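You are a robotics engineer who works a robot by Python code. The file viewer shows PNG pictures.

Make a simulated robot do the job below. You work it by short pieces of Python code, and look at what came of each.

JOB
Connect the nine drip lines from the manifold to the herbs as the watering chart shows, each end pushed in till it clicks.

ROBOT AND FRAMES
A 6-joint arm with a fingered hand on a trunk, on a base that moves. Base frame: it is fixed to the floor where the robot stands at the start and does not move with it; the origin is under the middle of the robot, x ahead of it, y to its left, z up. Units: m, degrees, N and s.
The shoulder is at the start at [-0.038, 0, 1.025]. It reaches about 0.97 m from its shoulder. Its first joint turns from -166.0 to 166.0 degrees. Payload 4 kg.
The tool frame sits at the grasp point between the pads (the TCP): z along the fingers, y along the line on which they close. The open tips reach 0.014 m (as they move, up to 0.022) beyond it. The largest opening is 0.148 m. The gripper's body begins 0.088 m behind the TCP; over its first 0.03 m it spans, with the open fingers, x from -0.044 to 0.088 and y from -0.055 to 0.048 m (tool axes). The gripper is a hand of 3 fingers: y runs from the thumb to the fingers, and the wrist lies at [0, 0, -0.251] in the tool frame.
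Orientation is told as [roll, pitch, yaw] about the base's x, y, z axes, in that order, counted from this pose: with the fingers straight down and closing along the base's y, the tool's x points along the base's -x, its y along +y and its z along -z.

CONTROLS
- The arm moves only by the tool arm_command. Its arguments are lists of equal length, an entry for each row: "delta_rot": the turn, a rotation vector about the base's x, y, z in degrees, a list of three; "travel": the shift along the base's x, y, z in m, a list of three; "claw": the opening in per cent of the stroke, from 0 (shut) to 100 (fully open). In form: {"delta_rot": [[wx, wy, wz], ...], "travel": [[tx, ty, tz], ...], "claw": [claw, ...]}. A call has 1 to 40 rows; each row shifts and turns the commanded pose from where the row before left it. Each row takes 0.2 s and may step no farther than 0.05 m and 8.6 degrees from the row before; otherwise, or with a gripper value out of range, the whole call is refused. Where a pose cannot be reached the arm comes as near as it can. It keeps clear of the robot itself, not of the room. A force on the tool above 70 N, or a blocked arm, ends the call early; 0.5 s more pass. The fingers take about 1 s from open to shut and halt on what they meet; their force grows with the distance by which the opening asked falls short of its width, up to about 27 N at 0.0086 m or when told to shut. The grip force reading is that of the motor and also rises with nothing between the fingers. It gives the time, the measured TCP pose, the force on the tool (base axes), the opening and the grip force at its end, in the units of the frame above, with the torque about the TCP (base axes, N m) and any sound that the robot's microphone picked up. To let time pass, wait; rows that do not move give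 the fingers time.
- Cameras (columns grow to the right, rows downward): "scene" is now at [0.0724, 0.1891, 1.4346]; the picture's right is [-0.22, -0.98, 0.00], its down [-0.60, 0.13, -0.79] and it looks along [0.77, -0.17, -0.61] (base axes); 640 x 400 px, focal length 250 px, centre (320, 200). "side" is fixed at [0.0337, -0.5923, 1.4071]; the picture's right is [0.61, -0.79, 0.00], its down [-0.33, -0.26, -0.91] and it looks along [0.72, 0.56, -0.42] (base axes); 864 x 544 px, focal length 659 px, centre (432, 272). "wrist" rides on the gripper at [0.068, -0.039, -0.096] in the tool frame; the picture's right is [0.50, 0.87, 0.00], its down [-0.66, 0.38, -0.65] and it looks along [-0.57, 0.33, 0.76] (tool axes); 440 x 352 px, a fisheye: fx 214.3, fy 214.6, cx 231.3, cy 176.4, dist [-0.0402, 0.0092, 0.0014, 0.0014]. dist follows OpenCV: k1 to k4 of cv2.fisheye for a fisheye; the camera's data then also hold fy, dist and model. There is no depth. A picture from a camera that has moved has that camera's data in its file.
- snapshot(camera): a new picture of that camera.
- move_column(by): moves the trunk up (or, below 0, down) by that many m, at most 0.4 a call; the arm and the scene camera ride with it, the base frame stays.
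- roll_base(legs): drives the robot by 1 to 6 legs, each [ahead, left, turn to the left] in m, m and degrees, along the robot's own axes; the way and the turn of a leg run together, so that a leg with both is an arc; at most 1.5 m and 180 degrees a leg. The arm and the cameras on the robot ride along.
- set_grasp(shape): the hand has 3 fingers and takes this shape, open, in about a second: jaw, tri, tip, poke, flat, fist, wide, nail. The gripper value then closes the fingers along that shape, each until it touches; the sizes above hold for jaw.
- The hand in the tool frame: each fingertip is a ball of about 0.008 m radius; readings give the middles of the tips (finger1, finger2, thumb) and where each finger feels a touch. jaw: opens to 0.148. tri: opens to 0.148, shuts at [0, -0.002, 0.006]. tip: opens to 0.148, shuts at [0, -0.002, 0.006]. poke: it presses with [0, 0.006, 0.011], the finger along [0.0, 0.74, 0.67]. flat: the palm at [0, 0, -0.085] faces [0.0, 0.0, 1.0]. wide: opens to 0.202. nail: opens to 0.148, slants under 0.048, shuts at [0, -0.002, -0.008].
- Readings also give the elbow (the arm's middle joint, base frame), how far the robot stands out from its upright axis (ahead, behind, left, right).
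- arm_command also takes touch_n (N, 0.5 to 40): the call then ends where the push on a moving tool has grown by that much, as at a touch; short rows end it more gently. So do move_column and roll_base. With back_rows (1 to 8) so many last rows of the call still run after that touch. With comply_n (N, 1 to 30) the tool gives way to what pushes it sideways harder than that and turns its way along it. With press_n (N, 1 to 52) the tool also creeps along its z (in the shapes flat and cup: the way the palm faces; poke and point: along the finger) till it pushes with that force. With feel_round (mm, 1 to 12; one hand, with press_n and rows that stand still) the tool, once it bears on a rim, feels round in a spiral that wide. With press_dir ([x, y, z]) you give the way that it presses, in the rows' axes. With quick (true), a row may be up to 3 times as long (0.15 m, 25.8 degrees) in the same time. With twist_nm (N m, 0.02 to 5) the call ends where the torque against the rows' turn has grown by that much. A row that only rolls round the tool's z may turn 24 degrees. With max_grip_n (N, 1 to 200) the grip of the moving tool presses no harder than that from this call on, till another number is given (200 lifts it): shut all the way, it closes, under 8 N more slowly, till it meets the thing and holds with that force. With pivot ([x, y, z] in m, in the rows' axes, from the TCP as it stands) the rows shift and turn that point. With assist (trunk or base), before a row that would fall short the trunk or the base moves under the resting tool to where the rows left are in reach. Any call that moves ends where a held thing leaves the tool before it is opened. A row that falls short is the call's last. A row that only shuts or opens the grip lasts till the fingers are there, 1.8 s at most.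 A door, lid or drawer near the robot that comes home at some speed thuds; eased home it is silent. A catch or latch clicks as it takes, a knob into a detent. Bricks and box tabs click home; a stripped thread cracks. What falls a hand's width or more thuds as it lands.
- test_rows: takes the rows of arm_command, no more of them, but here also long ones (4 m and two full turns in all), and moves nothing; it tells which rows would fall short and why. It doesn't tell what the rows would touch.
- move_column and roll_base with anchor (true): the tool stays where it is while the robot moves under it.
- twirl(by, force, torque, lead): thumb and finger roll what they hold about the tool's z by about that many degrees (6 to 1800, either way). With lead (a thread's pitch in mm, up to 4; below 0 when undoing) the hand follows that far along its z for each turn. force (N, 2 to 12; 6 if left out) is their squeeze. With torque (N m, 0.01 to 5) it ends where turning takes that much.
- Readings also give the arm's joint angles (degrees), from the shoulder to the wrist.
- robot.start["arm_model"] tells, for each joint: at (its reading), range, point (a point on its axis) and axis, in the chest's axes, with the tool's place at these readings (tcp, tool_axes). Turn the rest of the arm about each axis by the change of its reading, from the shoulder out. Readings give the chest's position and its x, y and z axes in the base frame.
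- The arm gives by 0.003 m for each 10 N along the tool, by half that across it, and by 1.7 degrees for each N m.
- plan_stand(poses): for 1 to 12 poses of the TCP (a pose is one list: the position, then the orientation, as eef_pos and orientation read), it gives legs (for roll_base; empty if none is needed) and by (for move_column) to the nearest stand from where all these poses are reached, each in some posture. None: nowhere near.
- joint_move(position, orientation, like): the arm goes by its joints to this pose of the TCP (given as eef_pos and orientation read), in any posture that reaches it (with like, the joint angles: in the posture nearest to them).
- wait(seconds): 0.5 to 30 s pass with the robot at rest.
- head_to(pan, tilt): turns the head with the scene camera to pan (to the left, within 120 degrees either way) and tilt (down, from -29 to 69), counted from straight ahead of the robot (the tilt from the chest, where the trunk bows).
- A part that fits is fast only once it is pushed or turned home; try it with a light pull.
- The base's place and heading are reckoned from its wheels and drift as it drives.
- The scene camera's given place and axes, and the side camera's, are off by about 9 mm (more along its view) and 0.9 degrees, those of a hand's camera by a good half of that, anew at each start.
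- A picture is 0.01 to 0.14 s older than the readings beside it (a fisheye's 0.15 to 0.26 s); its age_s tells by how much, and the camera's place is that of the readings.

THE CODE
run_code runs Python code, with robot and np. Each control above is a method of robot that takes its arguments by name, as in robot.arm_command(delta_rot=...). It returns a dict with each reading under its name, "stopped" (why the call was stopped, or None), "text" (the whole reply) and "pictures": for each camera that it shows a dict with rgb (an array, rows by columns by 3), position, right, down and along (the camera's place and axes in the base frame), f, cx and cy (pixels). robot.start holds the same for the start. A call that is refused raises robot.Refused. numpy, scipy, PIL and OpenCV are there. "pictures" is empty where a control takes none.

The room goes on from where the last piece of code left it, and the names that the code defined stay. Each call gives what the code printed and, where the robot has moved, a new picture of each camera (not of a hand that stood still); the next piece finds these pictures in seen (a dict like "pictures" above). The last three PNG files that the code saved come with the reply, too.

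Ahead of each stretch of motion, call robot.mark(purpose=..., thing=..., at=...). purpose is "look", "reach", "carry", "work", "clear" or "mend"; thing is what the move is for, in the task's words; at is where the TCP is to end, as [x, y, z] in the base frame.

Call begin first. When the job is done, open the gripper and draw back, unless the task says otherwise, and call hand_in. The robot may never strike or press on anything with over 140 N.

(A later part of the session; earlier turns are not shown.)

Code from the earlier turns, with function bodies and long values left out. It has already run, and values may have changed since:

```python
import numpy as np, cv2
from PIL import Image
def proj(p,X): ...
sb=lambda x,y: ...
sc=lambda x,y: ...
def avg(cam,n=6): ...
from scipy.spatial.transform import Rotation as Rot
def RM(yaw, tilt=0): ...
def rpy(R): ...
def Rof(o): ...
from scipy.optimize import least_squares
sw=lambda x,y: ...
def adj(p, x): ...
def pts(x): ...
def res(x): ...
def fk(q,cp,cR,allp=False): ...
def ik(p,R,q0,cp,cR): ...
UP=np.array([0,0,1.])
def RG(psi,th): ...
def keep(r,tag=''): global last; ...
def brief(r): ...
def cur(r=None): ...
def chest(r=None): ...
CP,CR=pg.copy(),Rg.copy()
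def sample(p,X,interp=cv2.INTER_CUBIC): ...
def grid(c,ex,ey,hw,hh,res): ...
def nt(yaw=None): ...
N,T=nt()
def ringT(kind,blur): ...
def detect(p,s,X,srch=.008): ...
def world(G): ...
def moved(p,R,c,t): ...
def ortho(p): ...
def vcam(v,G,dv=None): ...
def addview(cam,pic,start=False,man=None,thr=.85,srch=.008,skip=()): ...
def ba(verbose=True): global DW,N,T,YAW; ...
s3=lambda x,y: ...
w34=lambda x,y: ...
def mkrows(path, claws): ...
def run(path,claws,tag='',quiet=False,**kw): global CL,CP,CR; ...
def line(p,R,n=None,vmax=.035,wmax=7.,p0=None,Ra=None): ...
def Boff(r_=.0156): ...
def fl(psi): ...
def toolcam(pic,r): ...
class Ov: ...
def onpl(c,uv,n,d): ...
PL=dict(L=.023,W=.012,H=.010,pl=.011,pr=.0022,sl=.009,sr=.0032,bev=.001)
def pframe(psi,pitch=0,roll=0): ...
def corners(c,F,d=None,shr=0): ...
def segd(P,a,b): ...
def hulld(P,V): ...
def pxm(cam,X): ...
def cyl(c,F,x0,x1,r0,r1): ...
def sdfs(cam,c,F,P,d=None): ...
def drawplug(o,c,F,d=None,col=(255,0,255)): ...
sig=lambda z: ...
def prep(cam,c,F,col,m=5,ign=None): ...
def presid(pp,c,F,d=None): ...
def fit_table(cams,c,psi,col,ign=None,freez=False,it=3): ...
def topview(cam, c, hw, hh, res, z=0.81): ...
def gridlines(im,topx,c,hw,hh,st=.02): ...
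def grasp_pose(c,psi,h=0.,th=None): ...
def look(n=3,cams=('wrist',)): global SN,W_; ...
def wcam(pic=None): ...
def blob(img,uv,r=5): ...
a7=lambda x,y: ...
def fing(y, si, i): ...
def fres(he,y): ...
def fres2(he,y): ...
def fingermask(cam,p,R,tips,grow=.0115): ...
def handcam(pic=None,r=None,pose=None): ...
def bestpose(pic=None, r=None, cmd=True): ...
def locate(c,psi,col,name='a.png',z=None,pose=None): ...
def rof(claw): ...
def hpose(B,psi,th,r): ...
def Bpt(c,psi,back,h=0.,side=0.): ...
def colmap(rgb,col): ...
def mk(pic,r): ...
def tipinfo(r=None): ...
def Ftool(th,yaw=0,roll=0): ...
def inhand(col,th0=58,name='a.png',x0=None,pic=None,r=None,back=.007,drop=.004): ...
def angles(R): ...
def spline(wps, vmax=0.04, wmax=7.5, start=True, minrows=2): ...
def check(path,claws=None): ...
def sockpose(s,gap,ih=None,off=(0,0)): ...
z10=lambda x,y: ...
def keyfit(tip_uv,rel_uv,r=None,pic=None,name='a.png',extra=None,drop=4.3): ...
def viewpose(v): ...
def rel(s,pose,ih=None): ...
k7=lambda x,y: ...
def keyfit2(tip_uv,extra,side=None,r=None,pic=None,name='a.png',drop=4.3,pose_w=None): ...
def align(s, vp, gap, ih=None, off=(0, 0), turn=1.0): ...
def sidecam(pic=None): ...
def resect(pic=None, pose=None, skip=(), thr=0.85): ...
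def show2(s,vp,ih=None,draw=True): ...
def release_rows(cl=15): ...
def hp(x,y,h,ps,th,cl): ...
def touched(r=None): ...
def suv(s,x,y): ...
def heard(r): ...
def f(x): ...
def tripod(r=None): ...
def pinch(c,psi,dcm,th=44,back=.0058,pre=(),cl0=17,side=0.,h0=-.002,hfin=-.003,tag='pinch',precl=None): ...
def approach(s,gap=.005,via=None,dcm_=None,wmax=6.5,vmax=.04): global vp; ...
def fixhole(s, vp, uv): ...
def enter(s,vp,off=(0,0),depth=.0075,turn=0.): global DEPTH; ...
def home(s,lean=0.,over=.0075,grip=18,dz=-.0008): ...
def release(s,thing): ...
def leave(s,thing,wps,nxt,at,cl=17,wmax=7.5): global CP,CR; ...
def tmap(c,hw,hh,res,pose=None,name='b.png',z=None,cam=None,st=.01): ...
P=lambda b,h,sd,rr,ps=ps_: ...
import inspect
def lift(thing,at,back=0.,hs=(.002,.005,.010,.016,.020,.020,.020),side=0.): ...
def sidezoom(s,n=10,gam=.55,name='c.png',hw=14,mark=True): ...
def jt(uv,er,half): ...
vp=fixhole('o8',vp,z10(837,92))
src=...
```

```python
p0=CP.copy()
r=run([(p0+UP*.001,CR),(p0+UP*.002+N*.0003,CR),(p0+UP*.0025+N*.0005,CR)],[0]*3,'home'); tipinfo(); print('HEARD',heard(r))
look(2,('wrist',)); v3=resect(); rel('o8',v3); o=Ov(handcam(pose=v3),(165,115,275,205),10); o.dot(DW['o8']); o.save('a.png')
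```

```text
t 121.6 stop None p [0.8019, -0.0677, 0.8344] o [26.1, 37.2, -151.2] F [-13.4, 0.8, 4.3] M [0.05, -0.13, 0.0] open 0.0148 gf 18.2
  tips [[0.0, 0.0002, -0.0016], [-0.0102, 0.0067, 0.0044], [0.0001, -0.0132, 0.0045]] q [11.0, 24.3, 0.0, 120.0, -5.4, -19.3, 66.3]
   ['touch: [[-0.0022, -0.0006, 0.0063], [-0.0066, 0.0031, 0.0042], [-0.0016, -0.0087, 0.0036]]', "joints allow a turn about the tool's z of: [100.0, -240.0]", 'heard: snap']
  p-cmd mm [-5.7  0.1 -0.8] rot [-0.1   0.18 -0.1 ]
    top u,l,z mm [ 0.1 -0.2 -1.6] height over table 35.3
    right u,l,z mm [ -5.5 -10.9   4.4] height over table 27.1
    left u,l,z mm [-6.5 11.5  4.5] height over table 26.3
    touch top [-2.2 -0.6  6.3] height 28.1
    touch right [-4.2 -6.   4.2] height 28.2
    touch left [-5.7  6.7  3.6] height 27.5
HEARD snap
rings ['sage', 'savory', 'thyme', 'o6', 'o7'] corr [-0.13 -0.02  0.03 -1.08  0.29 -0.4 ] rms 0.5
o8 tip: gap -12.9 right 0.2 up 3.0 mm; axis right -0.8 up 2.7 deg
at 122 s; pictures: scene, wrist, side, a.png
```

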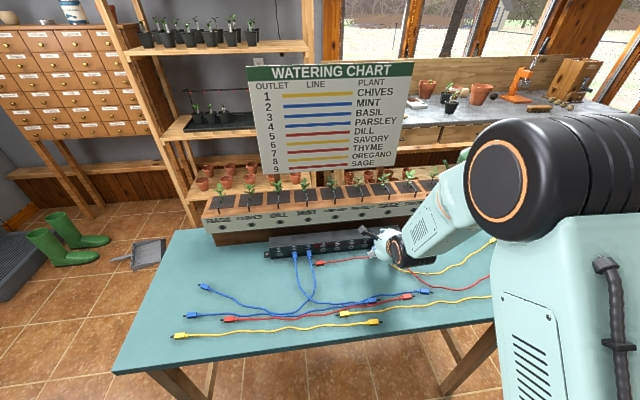

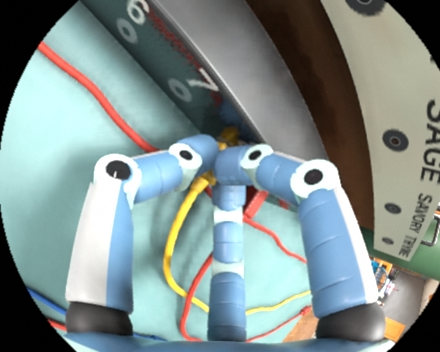

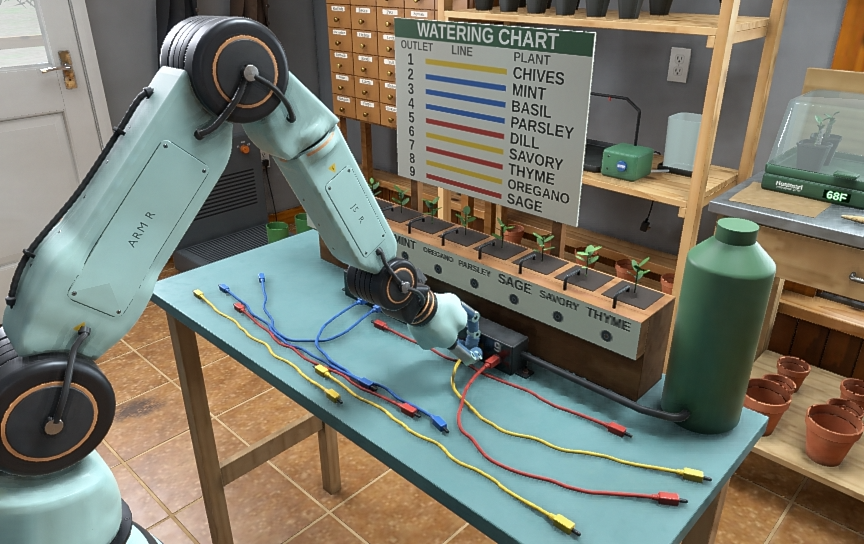

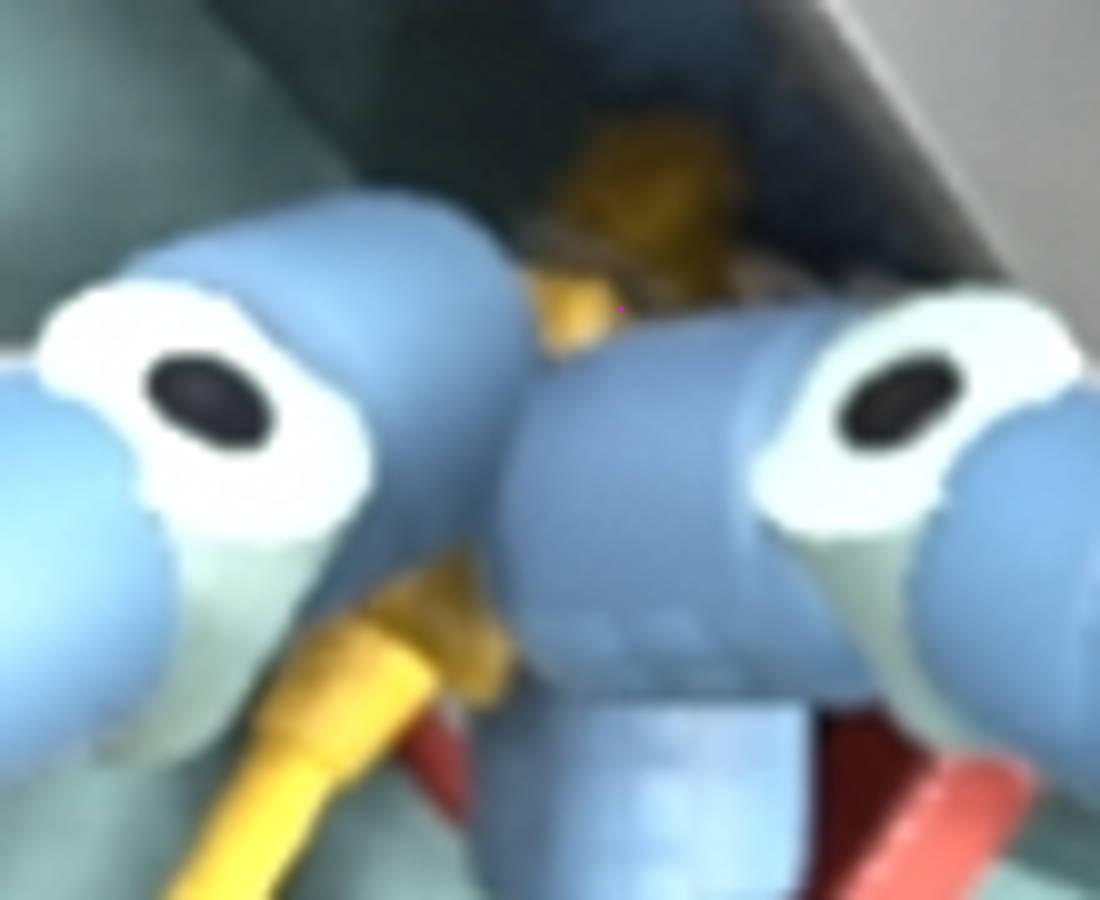

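```python
def seatviews(socks_,pose,name='b.png',hw=.022,hh=.03):
    ims=[]
    cm=handcam(pose=pose)
    for s in socks_:
        u=proj(cm,DW[s]-N*.012).astype(int); o=Ov(cm,(u[0]-40,u[1]-40,u[0]+40,u[1]+40),9)
        F=np.stack([N,-T,UP],1); drawplug(o,DW[s]-N*(PL['L']/2),F); ims.append(o.im)
    Image.fromarray(np.hstack(ims)).save(name)
look(6,('wrist',)); seatviews(['o8','o9'],v3)
```

```text
at 122 s; pictures: b.png
```

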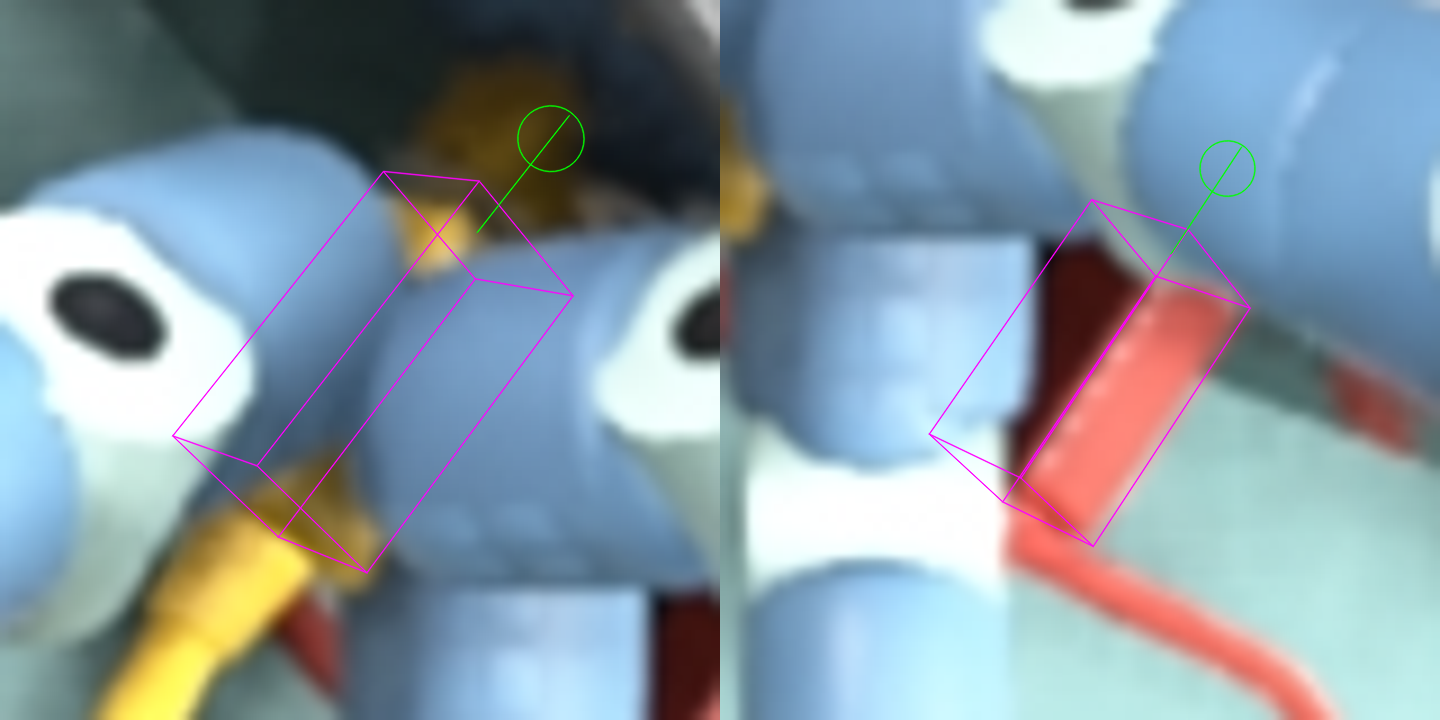

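```python
p0=CP.copy()
r=run([(p0+UP*.001+N*.0007,CR),(p0+UP*.0015+N*.0017,CR),(p0+UP*.0018+N*.0027,CR)],[0]*3,'home'); tipinfo(); print('HEARD',heard(r))
look(4,('wrist',)); v3=resect(); rel('o8',v3); seatviews(['o8','o9'],v3)
```

```text
t 122.7 stop None p [0.8052, -0.0681, 0.8372] o [26.0, 37.5, -151.3] F [-11.7, 2.6, 4.5] M [0.07, -0.17, -0.02] open 0.012 gf 18.1
  tips [[-0.0026, -0.0022, -0.0031], [-0.0047, 0.0092, 0.004], [0.0005, -0.0121, 0.0034]] q [11.0, 24.3, 0.0, 119.4, -5.6, -18.8, 66.6]
   ['touch: [[0.0193, 0.0105, -0.0056], -, -]', "joints allow a turn about the tool's z of: [100.0, -240.0]"]
  p-cmd mm [-5.1 -0.   0.2] rot [ 0.12 -0.05 -0.14]
    top u,l,z mm [-3.4  0.6 -3.1] height over table 36.8
    right u,l,z mm [  0.5 -10.3   4. ] height over table 34.4
    left u,l,z mm [-5.6 10.7  3.4] height over table 30.6
    touch top [22.   0.6 -5.6] height 56.3
HEARD False
rings ['sage', 'savory', 'thyme', 'o6', 'o7'] corr [-0.13 -0.    0.01 -0.95 -0.03 -0.33] rms 0.42
o8 tip: gap -16.5 right 0.2 up 5.1 mm; axis right -0.7 up 2.8 deg
at 123 s; pictures: scene, wrist, side, b.png
```

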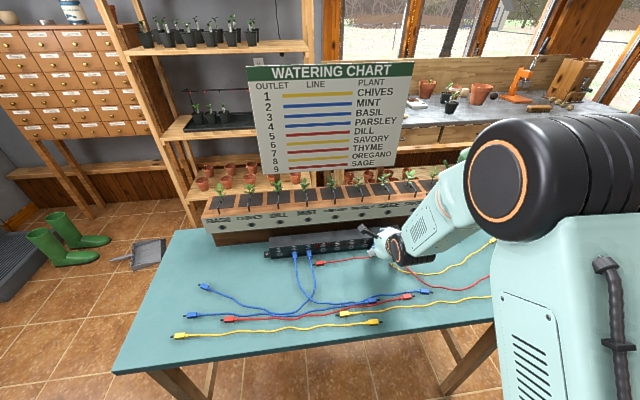

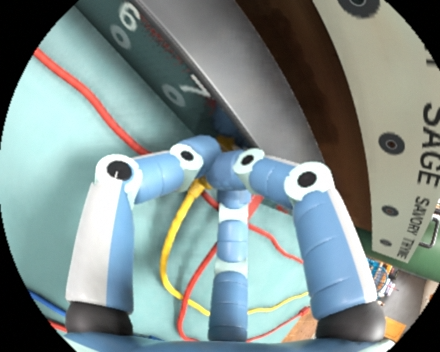

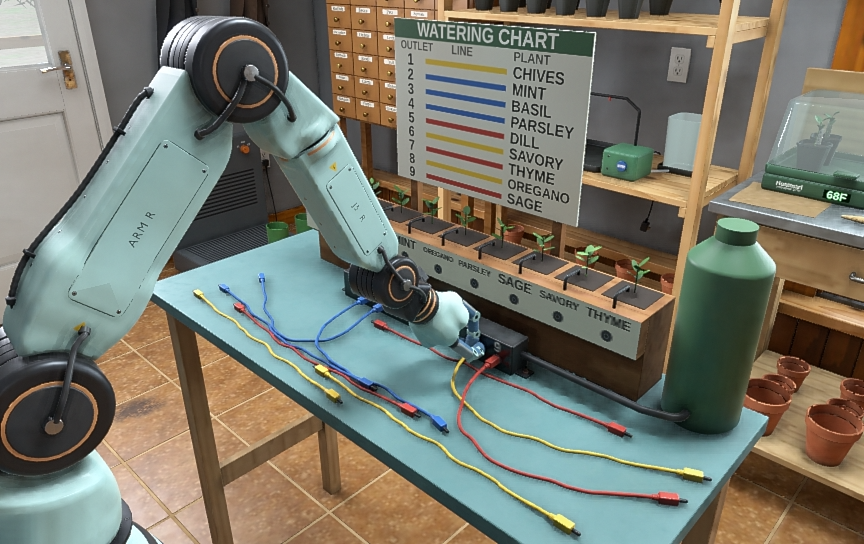

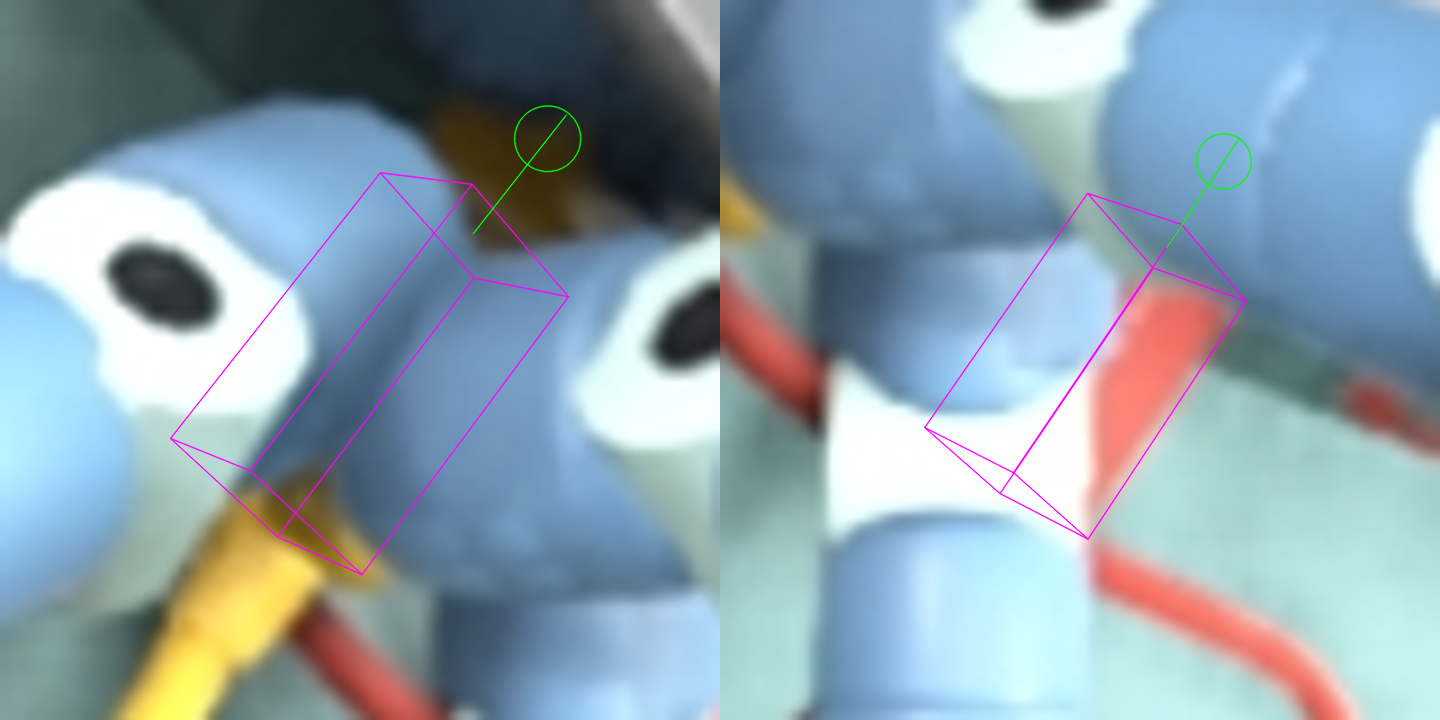

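```python
robot.mark(purpose="clear",thing="yellow drip line",at=[float(v) for v in cur()[0]-N*.018])
p0=CP.copy()
r=run([(p0-N*.005,CR),(p0-N*.009,CR),(p0-N*.016,CR),(p0-N*.023,CR),(p0-N*.023,CR),(p0-N*.023,CR)],[9,14,16,16,16,16],'release',max_grip_n=10); tipinfo(); print(heard(r))
look(4,('wrist','side')); vp=resect(); seatviews(['o8','o9'],vp)
cs=sidecam(); u=proj(cs,DW['o8']).astype(int); o=Ov(cs,(u[0]-40,u[1]-20,u[0]+40,u[1]+40),14)
for s in('o8','o9'): drawplug(o,DW[s]-N*(PL['L']/2),np.stack([N,-T,UP],1))
o.save('a.png')
```

```text
t 124.2 stop None p [0.7887, -0.0674, 0.8358] o [26.1, 37.3, -151.2] F [0.8, 0.6, -0.5] M [0.0, 0.02, -0.03] open 0.0231 gf 0.1
  tips [[0.0149, 0.009, 0.0057], [-0.0167, 0.01, 0.0053], [0.0005, -0.0196, 0.0062]] q [11.3, 22.9, 0.0, 122.9, -5.6, -20.9, 66.2]
   ['mean force: [-0.15, 0.13, 0.23]', "joints allow a turn about the tool's z of: [100.0, -240.0]"]
  p-cmd mm [ 1.3 -1.5 -1.2] rot [-0.05  0.09 -0.1 ]
    top u,l,z mm [17.4 -0.3  5.7] height over table 43.6
    right u,l,z mm [ -9.5 -17.    5.3] height over table 25.1
    left u,l,z mm [-9.4 17.2  6.2] height over table 24.5
False
rings ['sage', 'savory', 'thyme', 'o7'] corr [-0.09  0.02  0.02 -1.03  0.27 -0.62] rms 0.48
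at 124 s; pictures: scene, wrist, side, b.png, a.png
```

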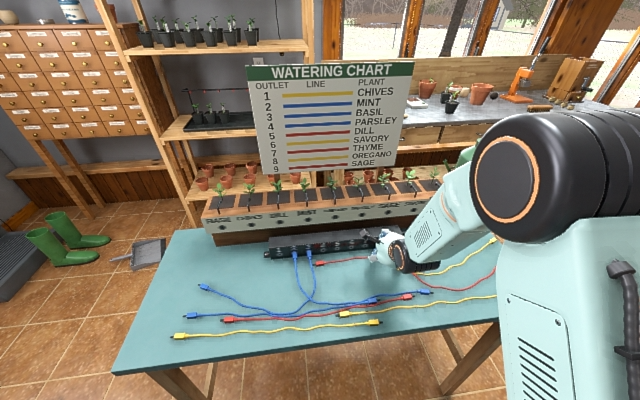

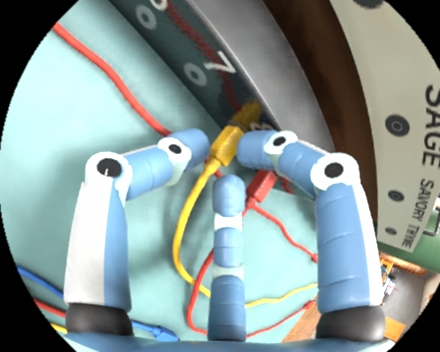

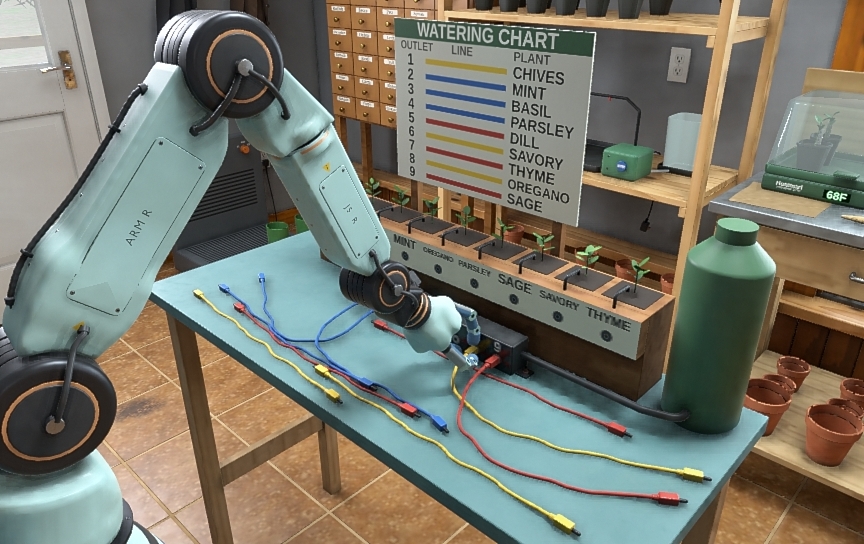

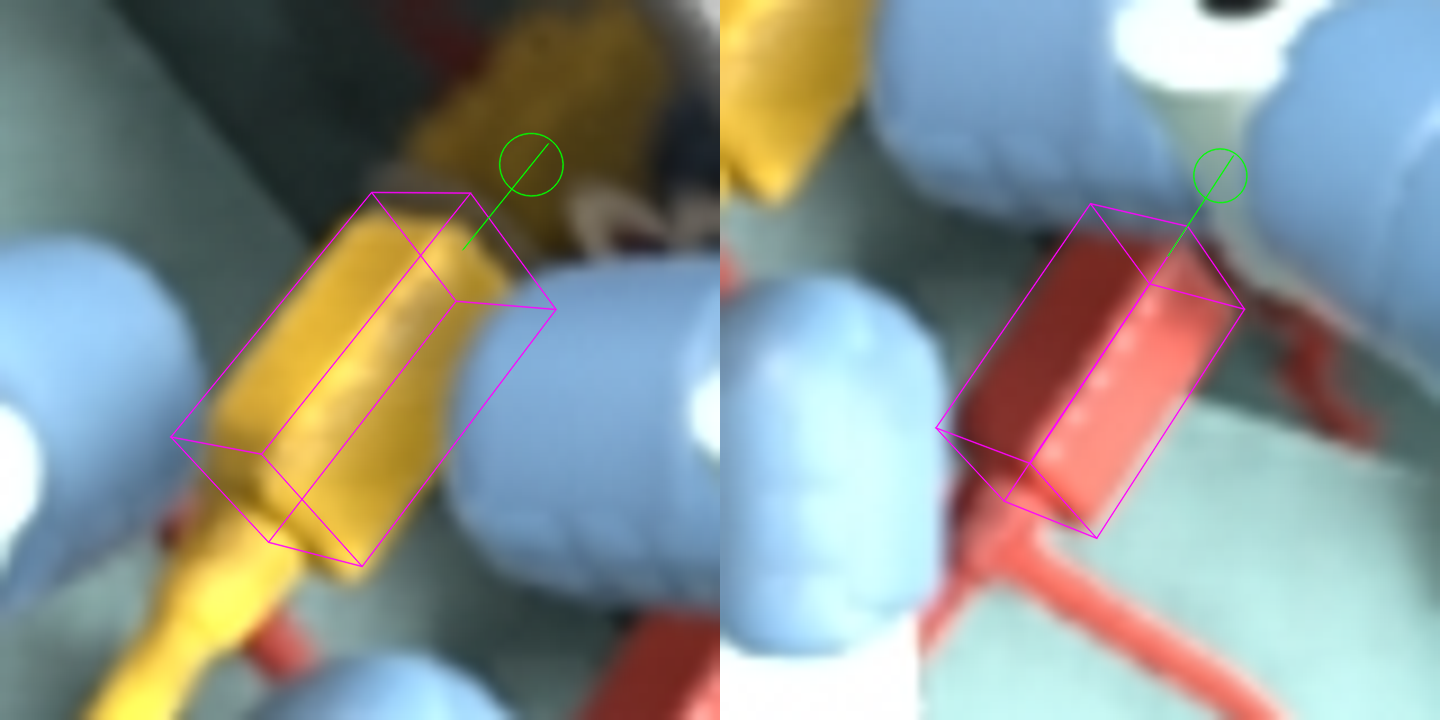

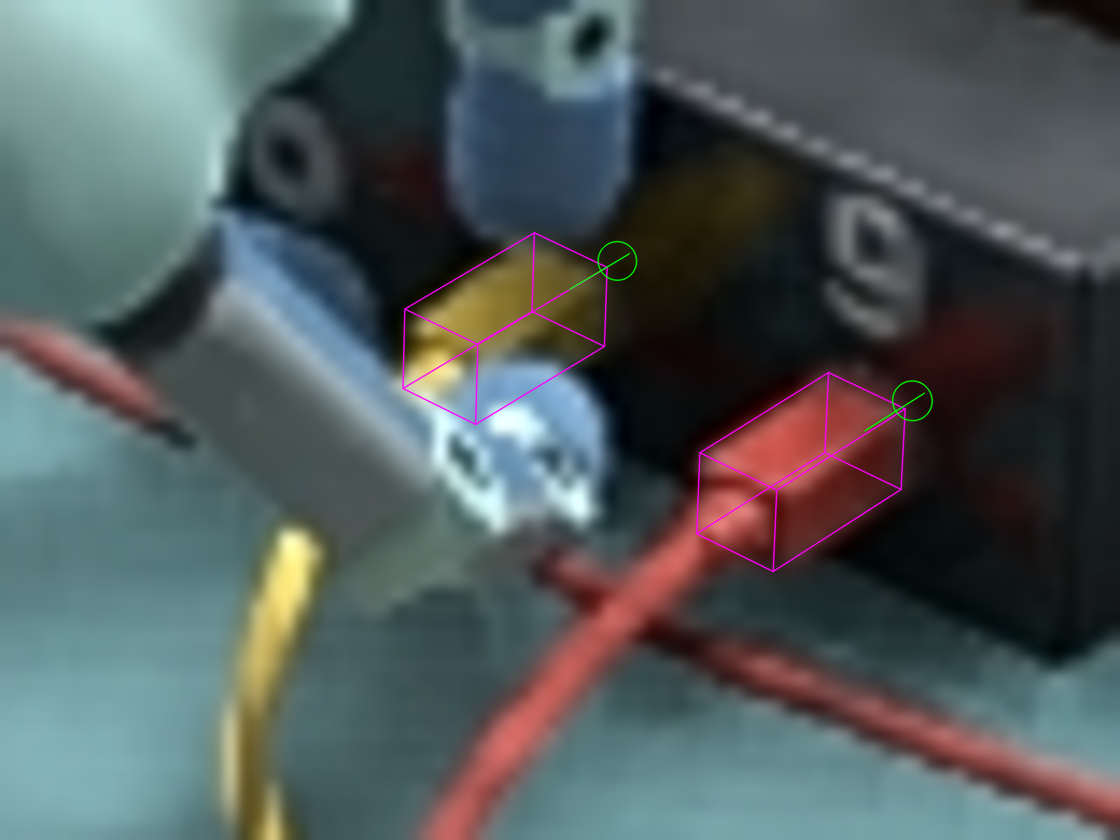

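```python
def seatfit(s,pose,pts,off=0):
    cm=handcam(pose=pose); u=proj(cm,DW[s]-N*.012).astype(int); F0=np.stack([N,-T,UP],1)
    def ps(x):
        F=F0@Rot.from_euler('ZYX',x[1:4],degrees=True).as_matrix(); return DW[s]+F0@np.array([0,x[4],x[5]])*.001-F[:,0]*(PL['L']/2+x[0]*.001),F
    def f(x):
        c,F=ps(x); e=[]
        for sg,(a,b) in pts: e+=list((proj(cm,c+F@(np.array(sg)*[PL['L']/2-.0006,PL['W']/2-.0006,PL['H']/2-.0006]))-np.array([u[0]-40+(a-off)/9-.5,u[1]-40+b/9-.5]))/.7)
        return np.r_[e,x/np.array([5,4,4,15,.5,.5])]
    s_=least_squares(f,np.zeros(6)); print(s,'gap,yaw,pitch,roll,left,up',np.round(s_.x,1),'sd',np.round(np.sqrt(np.diag(np.linalg.inv(s_.jac.T@s_.jac))),1),np.round(s_.fun,1))
seatfit('o8',vp,[((1,1,-1),(368,212)),((1,1,1),(455,218)),((-1,1,-1),(205,430)),((-1,1,1),(268,478)),((-1,-1,1),(350,583))])
seatfit('o9',vp,[((-1,1,-1),(955,425)),((-1,1,1),(1030,470)),((-1,-1,1),(1085,525)),((1,-1,1),(1232,300)),((1,1,1),(1180,245))],off=720)
```

```text
o8 gap,yaw,pitch,roll,left,up [ 0.4  2.5 -2.2  3.6 -0.2 -0.1] sd [0.4 1.4 1.9 2.6 0.3 0.4] [ 0.9 -0.6  1.4  0.3 -3.2  3.1  0.  -0.3  0.8 -2.5  0.1  0.6 -0.5  0.2 -0.3 -0.1]
o9 gap,yaw,pitch,roll,left,up [-0.4  3.5 -3.4  3.9  0.1 -0.2] sd [0.4 1.9 2.  3.2 0.4 0.4] [-1.   0.3  0.3 -0.3  0.5  0.  -0.   0.9  0.5 -0.8 -0.1  0.9 -0.9  0.3  0.1 -0.3]
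at 124 s; pictures: none, as the robot has not moved
```

```python
dcm=np.array([0.0005,0,.0005])
robot.mark(purpose="reach",thing="red drip line end",at=[float(v) for v in hp(.768,.10,.008,88,44,16)[0]])
w=lambda x,y,h,ps,cl=16,th=44:(hp(x,y,h,ps,th,cl)[0],ps,th)
path=spline([w(.772,-.055,.040,-3),w(.772,.03,.040,30),w(.790,.088,.018,56),w(.7935,.094,.003,58)]); check(path)
p2=[hp(.7935,.094,-.001,58,44,16),hp(.789,.094,-.0015,61,44,16),hp(.781,.093,-.0015,66,44,16),hp(.772,.092,-.0015,72,44,16),hp(.763,.091,-.0015,78,44,16),hp(.756,.090,-.0015,83,44,16),hp(.757,.091,.001,87,44,16),hp(.760,.093,.006,90,44,16)]
path=path+p2+[p2[-1]]*2
r=run(path,[16]*len(path),'hook'); tipinfo()
look(3,('wrist','side')); vp=bestpose(); tmap((.78,.10),.08,.07,.00015)
```

```text
12 rows: every row is in reach
fingertips at the last pose, as now bent (base frame): [[0.805, 0.109, 0.832], [0.808, 0.084, 0.813], [0.78, 0.102, 0.812]]
  qmin [  11.   18.    0.  104. -104.  -44.   70.] qmax [ 14.  32.   0. 125. -12. -19. 109.] max step [ 1.  3.  0.  4. 13.  3.  9.]
t 128.9 stop None p [0.7618, 0.0951, 0.8274] o [26.0, 36.9, -51.4] F [-0.2, 0.4, 1.0] M [0.02, -0.01, -0.01] open 0.0239 gf 0.1
  tips [[0.0172, 0.0087, 0.006], [-0.0173, 0.0098, 0.0065], [-0.0002, -0.0209, 0.0059]] q [12.8, 38.2, 0.0, 90.4, -128.1, -64.6, 104.2]
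   ['mean force: [0.27, 0.04, 0.37]', "joints allow a turn about the tool's z of: [60.0, -270.0]"]
  p-cmd mm [ 1.3 -0.9 -0.2] rot [ 0.05 -0.19 -0.29]
    top u,l,z mm [19.2  1.1  6. ] height over table 36.2
    right u,l,z mm [-10.1 -17.1   6.5] height over table 15.5
    left u,l,z mm [-10.6  18.    5.9] height over table 15.4
at 129 s; pictures: scene, wrist, side, b.png
```

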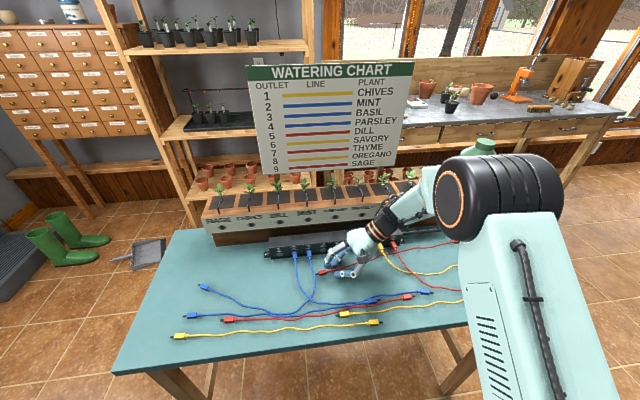

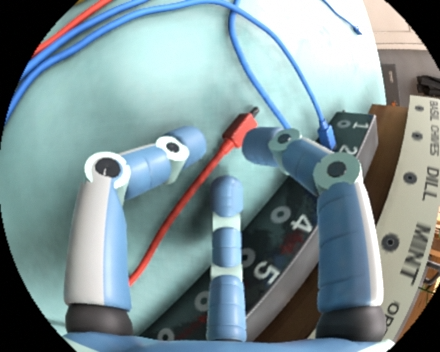

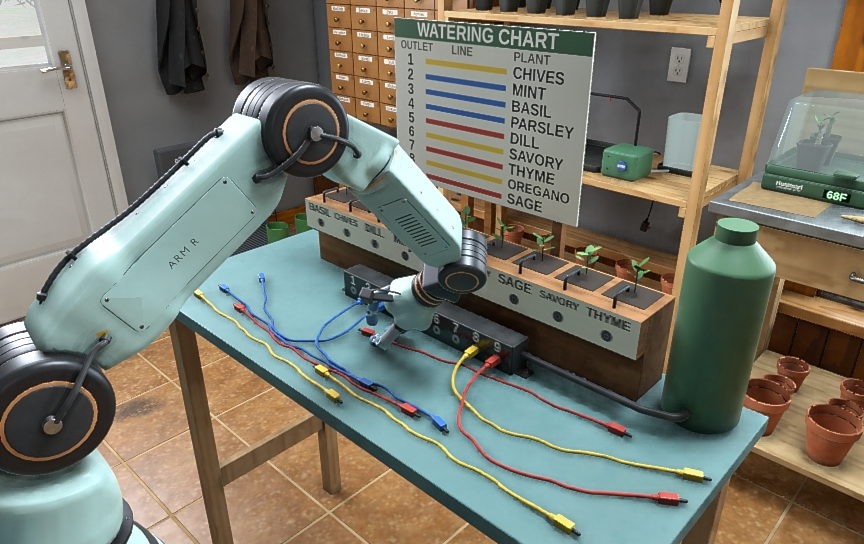

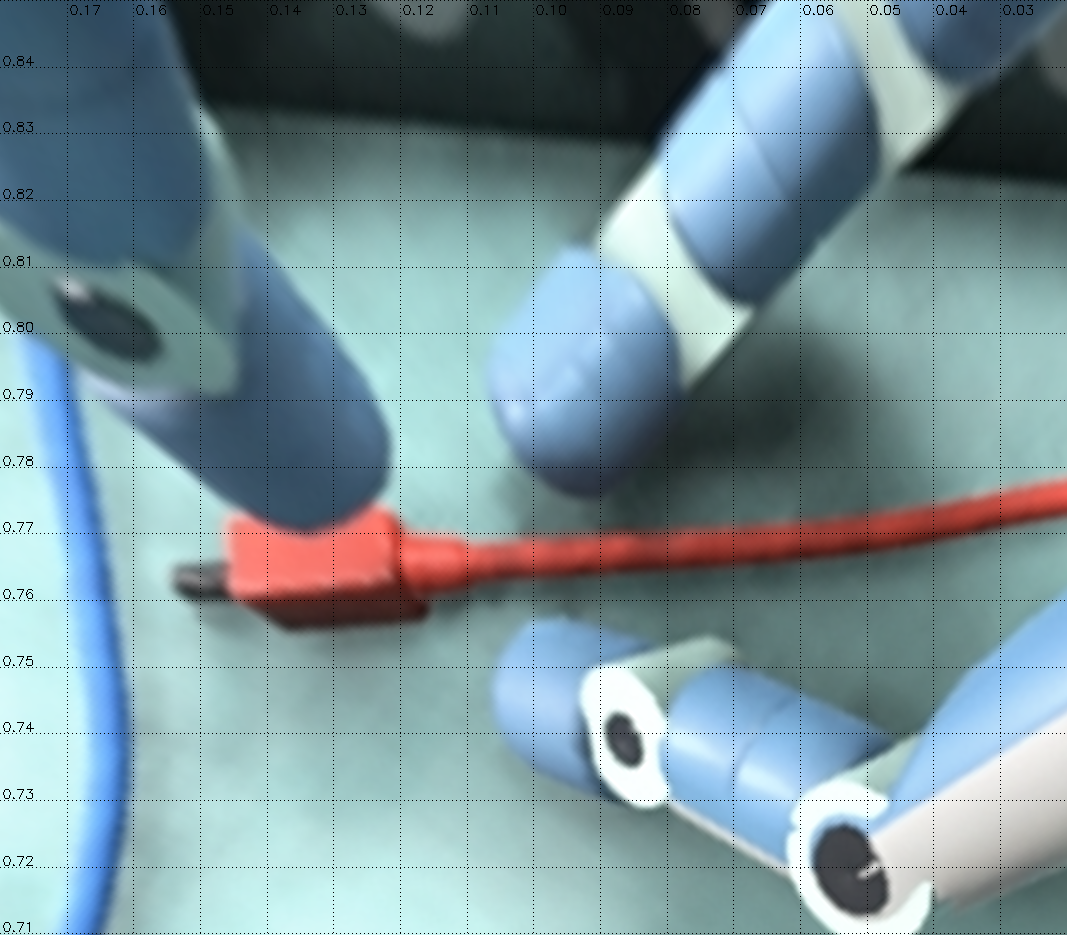

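```python
vp=resect(pose=bestpose()); print(np.round((CP-vp[0])*1000,1))
cR,psR,dcm=locate([.763,.129],94,'R',pose=vp)
cs=sidecam(); u=proj(cs,DW['o8']).astype(int); o=Ov(cs,(u[0]-40,u[1]-20,u[0]+40,u[1]+40),14)
for s in('o8','o9'): drawplug(o,DW[s]-N*(PL['L']/2),np.stack([N,-T,UP],1))
o.save('b.png')
```

```text
rings ['basil', 'chives', 'dill', 'mint', 'o1', 'o4'] corr [-0.03 -0.12 -0.03 -0.2  -0.84 -0.51] rms 0.65
[-0.2  1.6  1.3]
plug [0.763  0.128  0.8053] 96.0 err 0.125 cmd-pose mm [-0.2  1.6  1.3]
at 129 s; pictures: a.png, b.png
```

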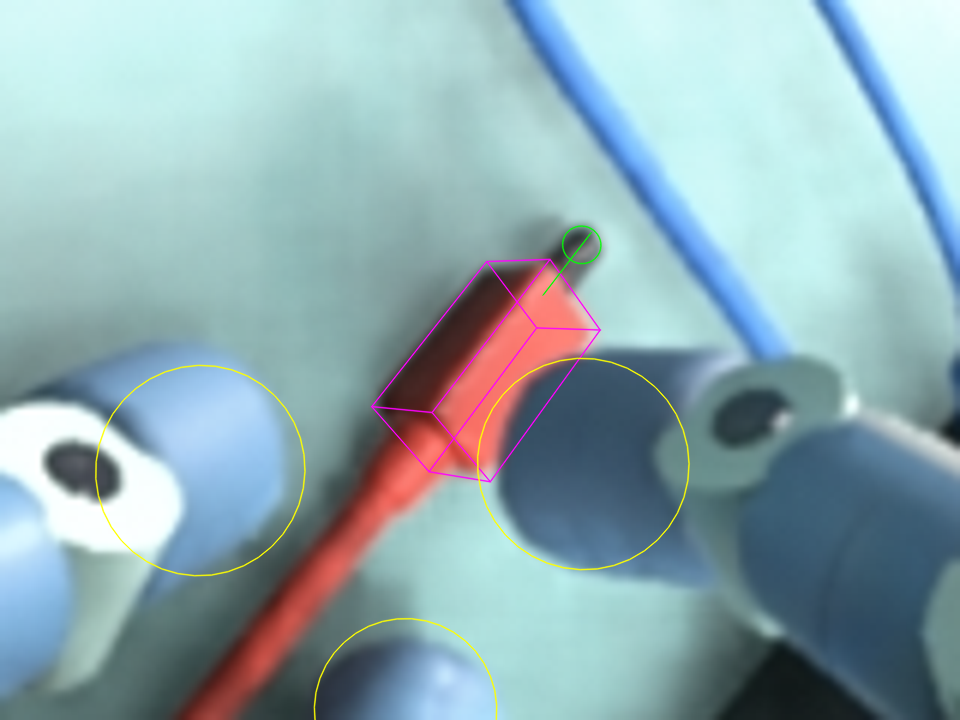

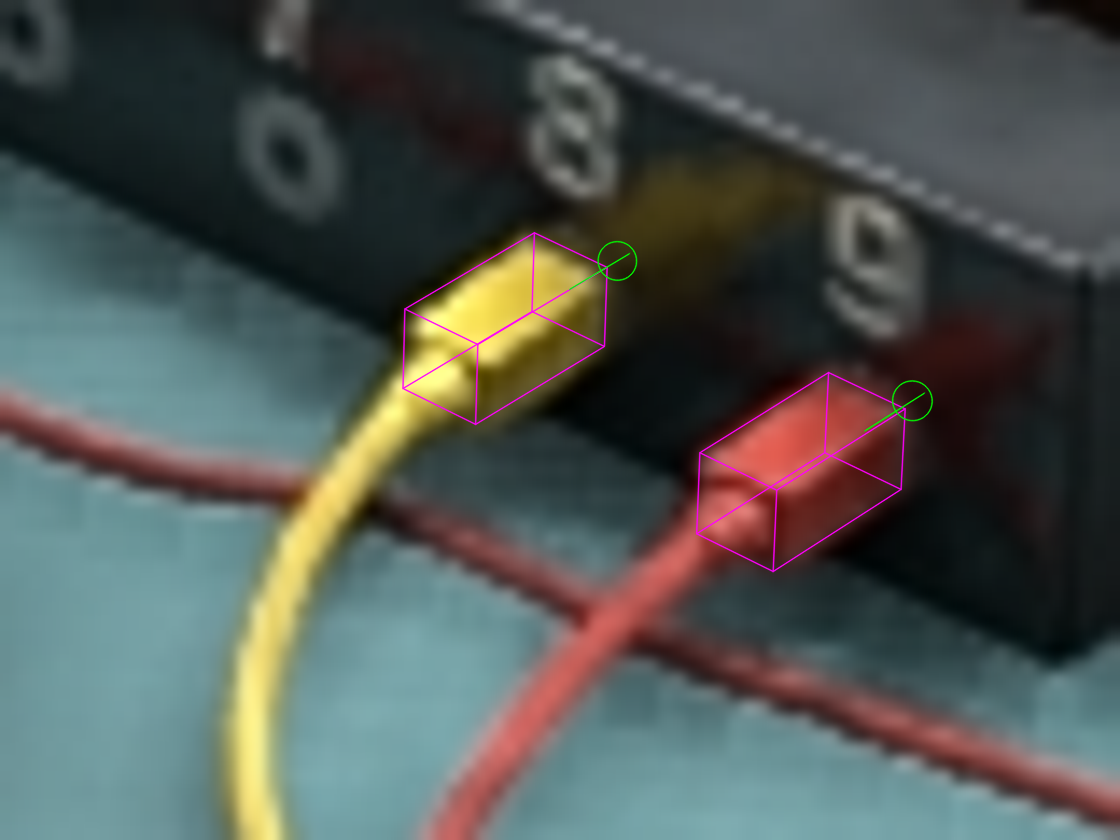

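```python
psR=94.5
robot.mark(purpose="reach",thing="red drip line end",at=[float(v) for v in hpose(Bpt(cR,psR,.0058,-.003),psR,44,.0162)[0]])
pre=[hpose(Bpt(cR,psR,b,h)+dcm,ps_,44,rof(16)) for b,h,ps_ in ((.027,.005,92),(.016,.003,94),(.008,.001,psR))]
ok=pinch(cR,psR,dcm,pre=pre,cl0=16,hfin=-.0027); print(ok)
look(3,('wrist',)); Ov(handcam(),(165,115,275,205),10).save('a.png')
```

```text
t 132.0 stop None p [0.7631, 0.1239, 0.817] o [25.6, 36.7, -46.9] F [1.0, -0.5, 2.3] M [-0.02, 0.02, -0.03] open 0.0149 gf 8.0
  tips [[0.0049, 0.0033, 0.0011], [-0.0099, 0.0078, 0.004], [0.0007, -0.0131, 0.0057]] q [9.3, 40.1, 0.0, 87.6, -130.1, -65.1, 104.8]
   ['mean force: [0.25, -0.56, 1.71]', 'touch: [[0.0001, 0.0054, 0.0102], [-0.0082, 0.0035, 0.0044], [-0.0028, -0.0081, 0.0053]]', "joints allow a turn about the tool's z of: [60.0, -270.0]"]
  p-cmd mm [-0.  -1.5 -1.4] rot [-0.3  -0.09 -0.05]
    top u,l,z mm [ 5.9 -0.4  1.1] height over table 20.0
    right u,l,z mm [ -4.7 -11.7   4. ] height over table 10.6
    left u,l,z mm [-5.9 11.7  5.7] height over table 8.5
    touch top [ 2.8 -4.6 10.2] height 11.3
    touch right [-5.4 -7.1  4.4] height 9.8
    touch left [-6.5  5.6  5.3] height 8.4
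gf 9.6 F [-0.4, 0.6, 0.7] open 0.0158
    top u,l,z mm [ 4.5 -0.2 -0.5] height over table 20.3
    right u,l,z mm [ -6.  -11.3   4.3] height over table 9.6
    left u,l,z mm [-6.5 11.9  4.1] height over table 9.3
    touch top [ 0.7 -4.9  7.9] height 11.6
    touch right [-5.7 -6.2  4.4] height 9.7
    touch left [-5.5  5.8  4. ] height 10.1
True
at 133 s; pictures: scene, wrist, side, a.png
```

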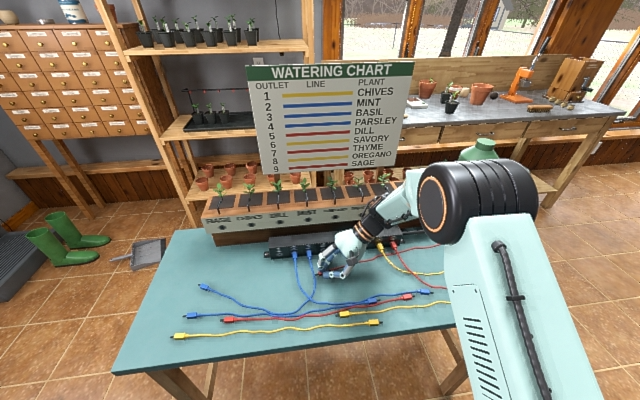

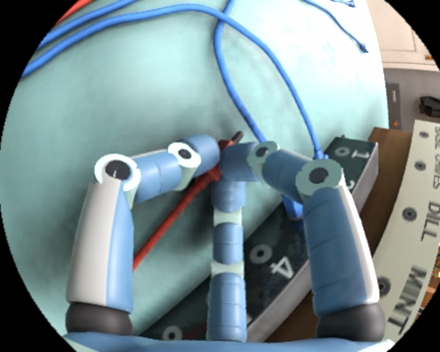

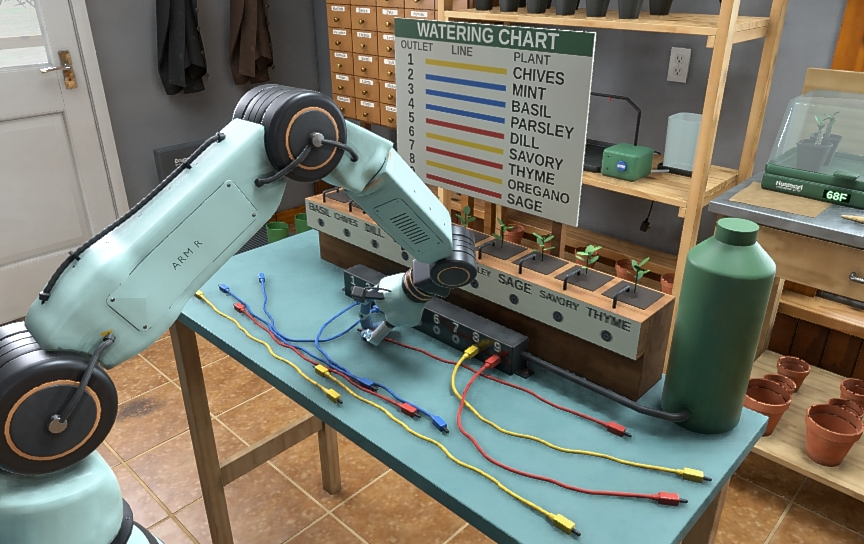

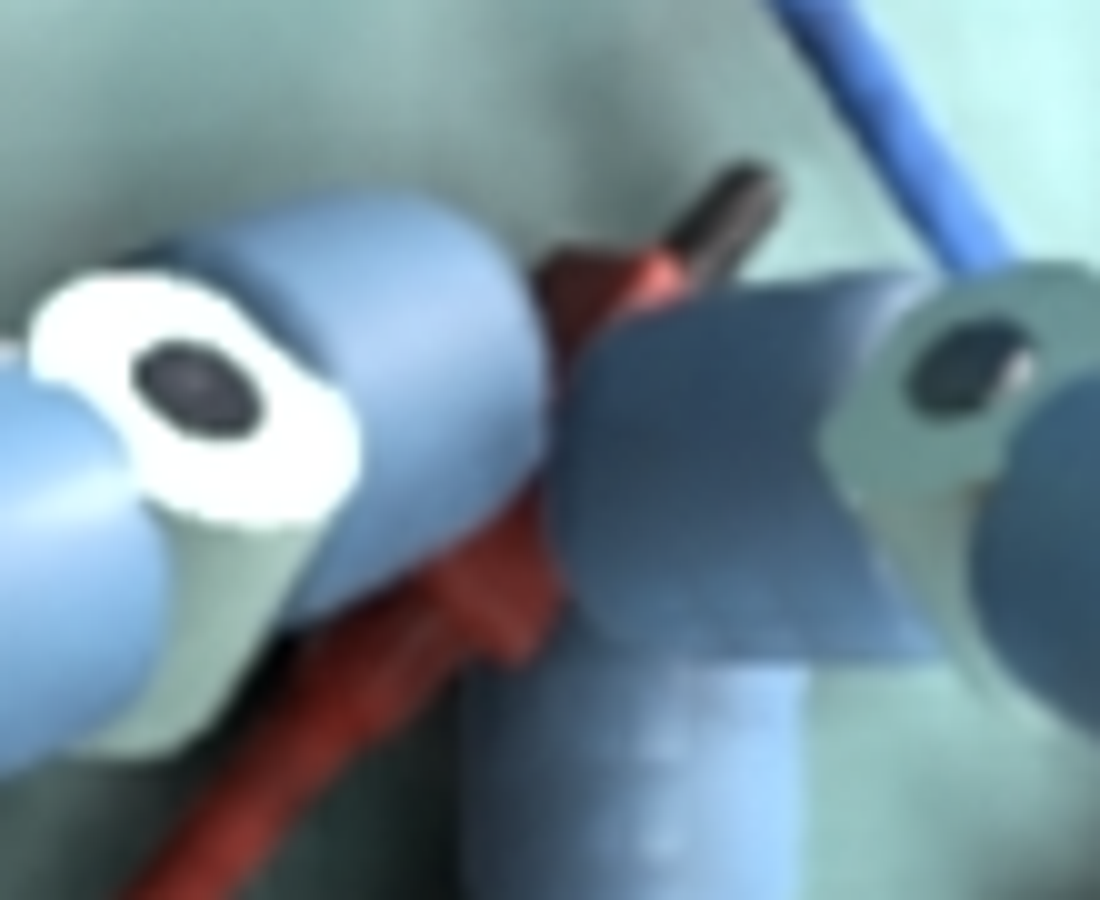

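```python
def carry(s,thing,via,gap=.006,d_=(0,0,.001),back=0.,side=0.,hs=(.002,.005,.010,.016),wmax=6.5,vmax=.04):
    global vp,CP
    pg,ps,th=sockpose(s,gap); pg=pg+np.array(d_)
    robot.mark(purpose="carry",thing=thing,at=[float(v) for v in pg])
    p0=CP.copy(); f_,l_=fl(angles(CR)[0])
    up=[(p0+UP*h+(-f_*back+l_*side)*(h/hs[-1])**2,CR) for h in hs]
    CP=up[-1][0].copy()
    try: path=up+spline(via(pg,ps,th)+[(pg-N*.010,ps,th),(pg,ps,th)],wmax=wmax,vmax=vmax)
    finally: CP=p0
    check(path); path=path+[path[-1]]*2
    r=run(path,[0]*len(path),'carry'); tipinfo()
    look(3,('wrist','side')); vp=resect(); rel(s,vp); show2(s,vp); Ov(handcam(),(165,115,275,205),10).save('a.png'); sidezoom(s)
IH=keyfit2(z10(745,195),[((1,1,1),z10(662,258)),((1,1,-1),z10(560,255)),((-1,-1,1),z10(512,655)),((-1,1,1),z10(432,572))],name='c.png')
carry('o7',"red drip line to outlet 7",lambda pg,ps,th:[(np.array([.750,.105,.847]),80,44),(np.array([.735,.06,.85]),50,44),(np.array([.738,.012,.848]),17,44),(np.array([.760,-.016,.84]),ps+3,th)],back=.003)
```

```text
in hand: th,yaw,roll,fwd,left,up [43.   4.4  4.2  5.9 -0.8 -4.2] sd [1.5 1.1 3.5 0.4 0.4 0.7] res [-0.2  0.3  0.1  0.4  0.1 -1.4  1.1  1.1 -0.9 -1.1 -0.4  0.9  0.5 -0.2 -0.1  0.1] tip u,l,z [12.   2.1 26.9]
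23 rows: every row is in reach
fingertips at the last pose, as now bent (base frame): [[0.79, -0.023, 0.835], [0.783, -0.033, 0.825], [0.787, -0.01, 0.824]]
  qmin [   5.   17.    0.   87. -131.  -67.   57.] qmax [ 16.  40.   0. 131.   8. -19. 106.] max step [ 2.  3.  0.  5. 14.  4.  7.]
t 138.2 stop None p [0.7869, -0.0209, 0.8322] o [24.7, 36.2, -151.6] F [-0.7, -0.5, 0.3] M [0.04, -0.02, 0.0] open 0.0148 gf 9.8
  tips [[0.0021, 0.0017, 0.0001], [-0.01, 0.0052, 0.0038], [0.0007, -0.0133, 0.0053]] q [5.2, 22.4, 0.0, 123.5, 7.6, -19.5, 57.2]
   ['mean force: [0.11, 0.26, -0.02]', 'touch: [[-0.0024, 0.0019, 0.0066], [-0.0075, 0.0011, 0.0042], [-0.0033, -0.0087, 0.0043]]', "joints allow a turn about the tool's z of: [110.0, -230.0]"]
  p-cmd mm [ 0.3  0.2 -1.2] rot [0.2  0.07 0.02]
    top u,l,z mm [ 2.7 -0.4  0.1] height over table 33.6
    right u,l,z mm [-6.1 -9.5  3.8] height over table 25.0
    left u,l,z mm [-6.  11.9  5.3] height over table 23.9
    touch top [-1.1 -2.8  6.6] height 26.3
    touch right [-5.9 -4.7  4.2] height 24.8
    touch left [-7.2  5.9  4.3] height 23.9
rings ['pars', 'sage', 'savory', 'thyme', 'o6', 'o7'] corr [-0.41  0.06 -0.02 -0.94  0.09 -1.28] rms 0.89
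o7 tip: gap 7.1 right 0.0 up -1.0 mm; axis right -0.0 up -0.2 deg
wrist origin (185, 95) x10; side origin (np.int64(425), np.int64(318)) x20 from column 900
at 138 s; pictures: scene, wrist, side, b.png, a.png, c.png
```

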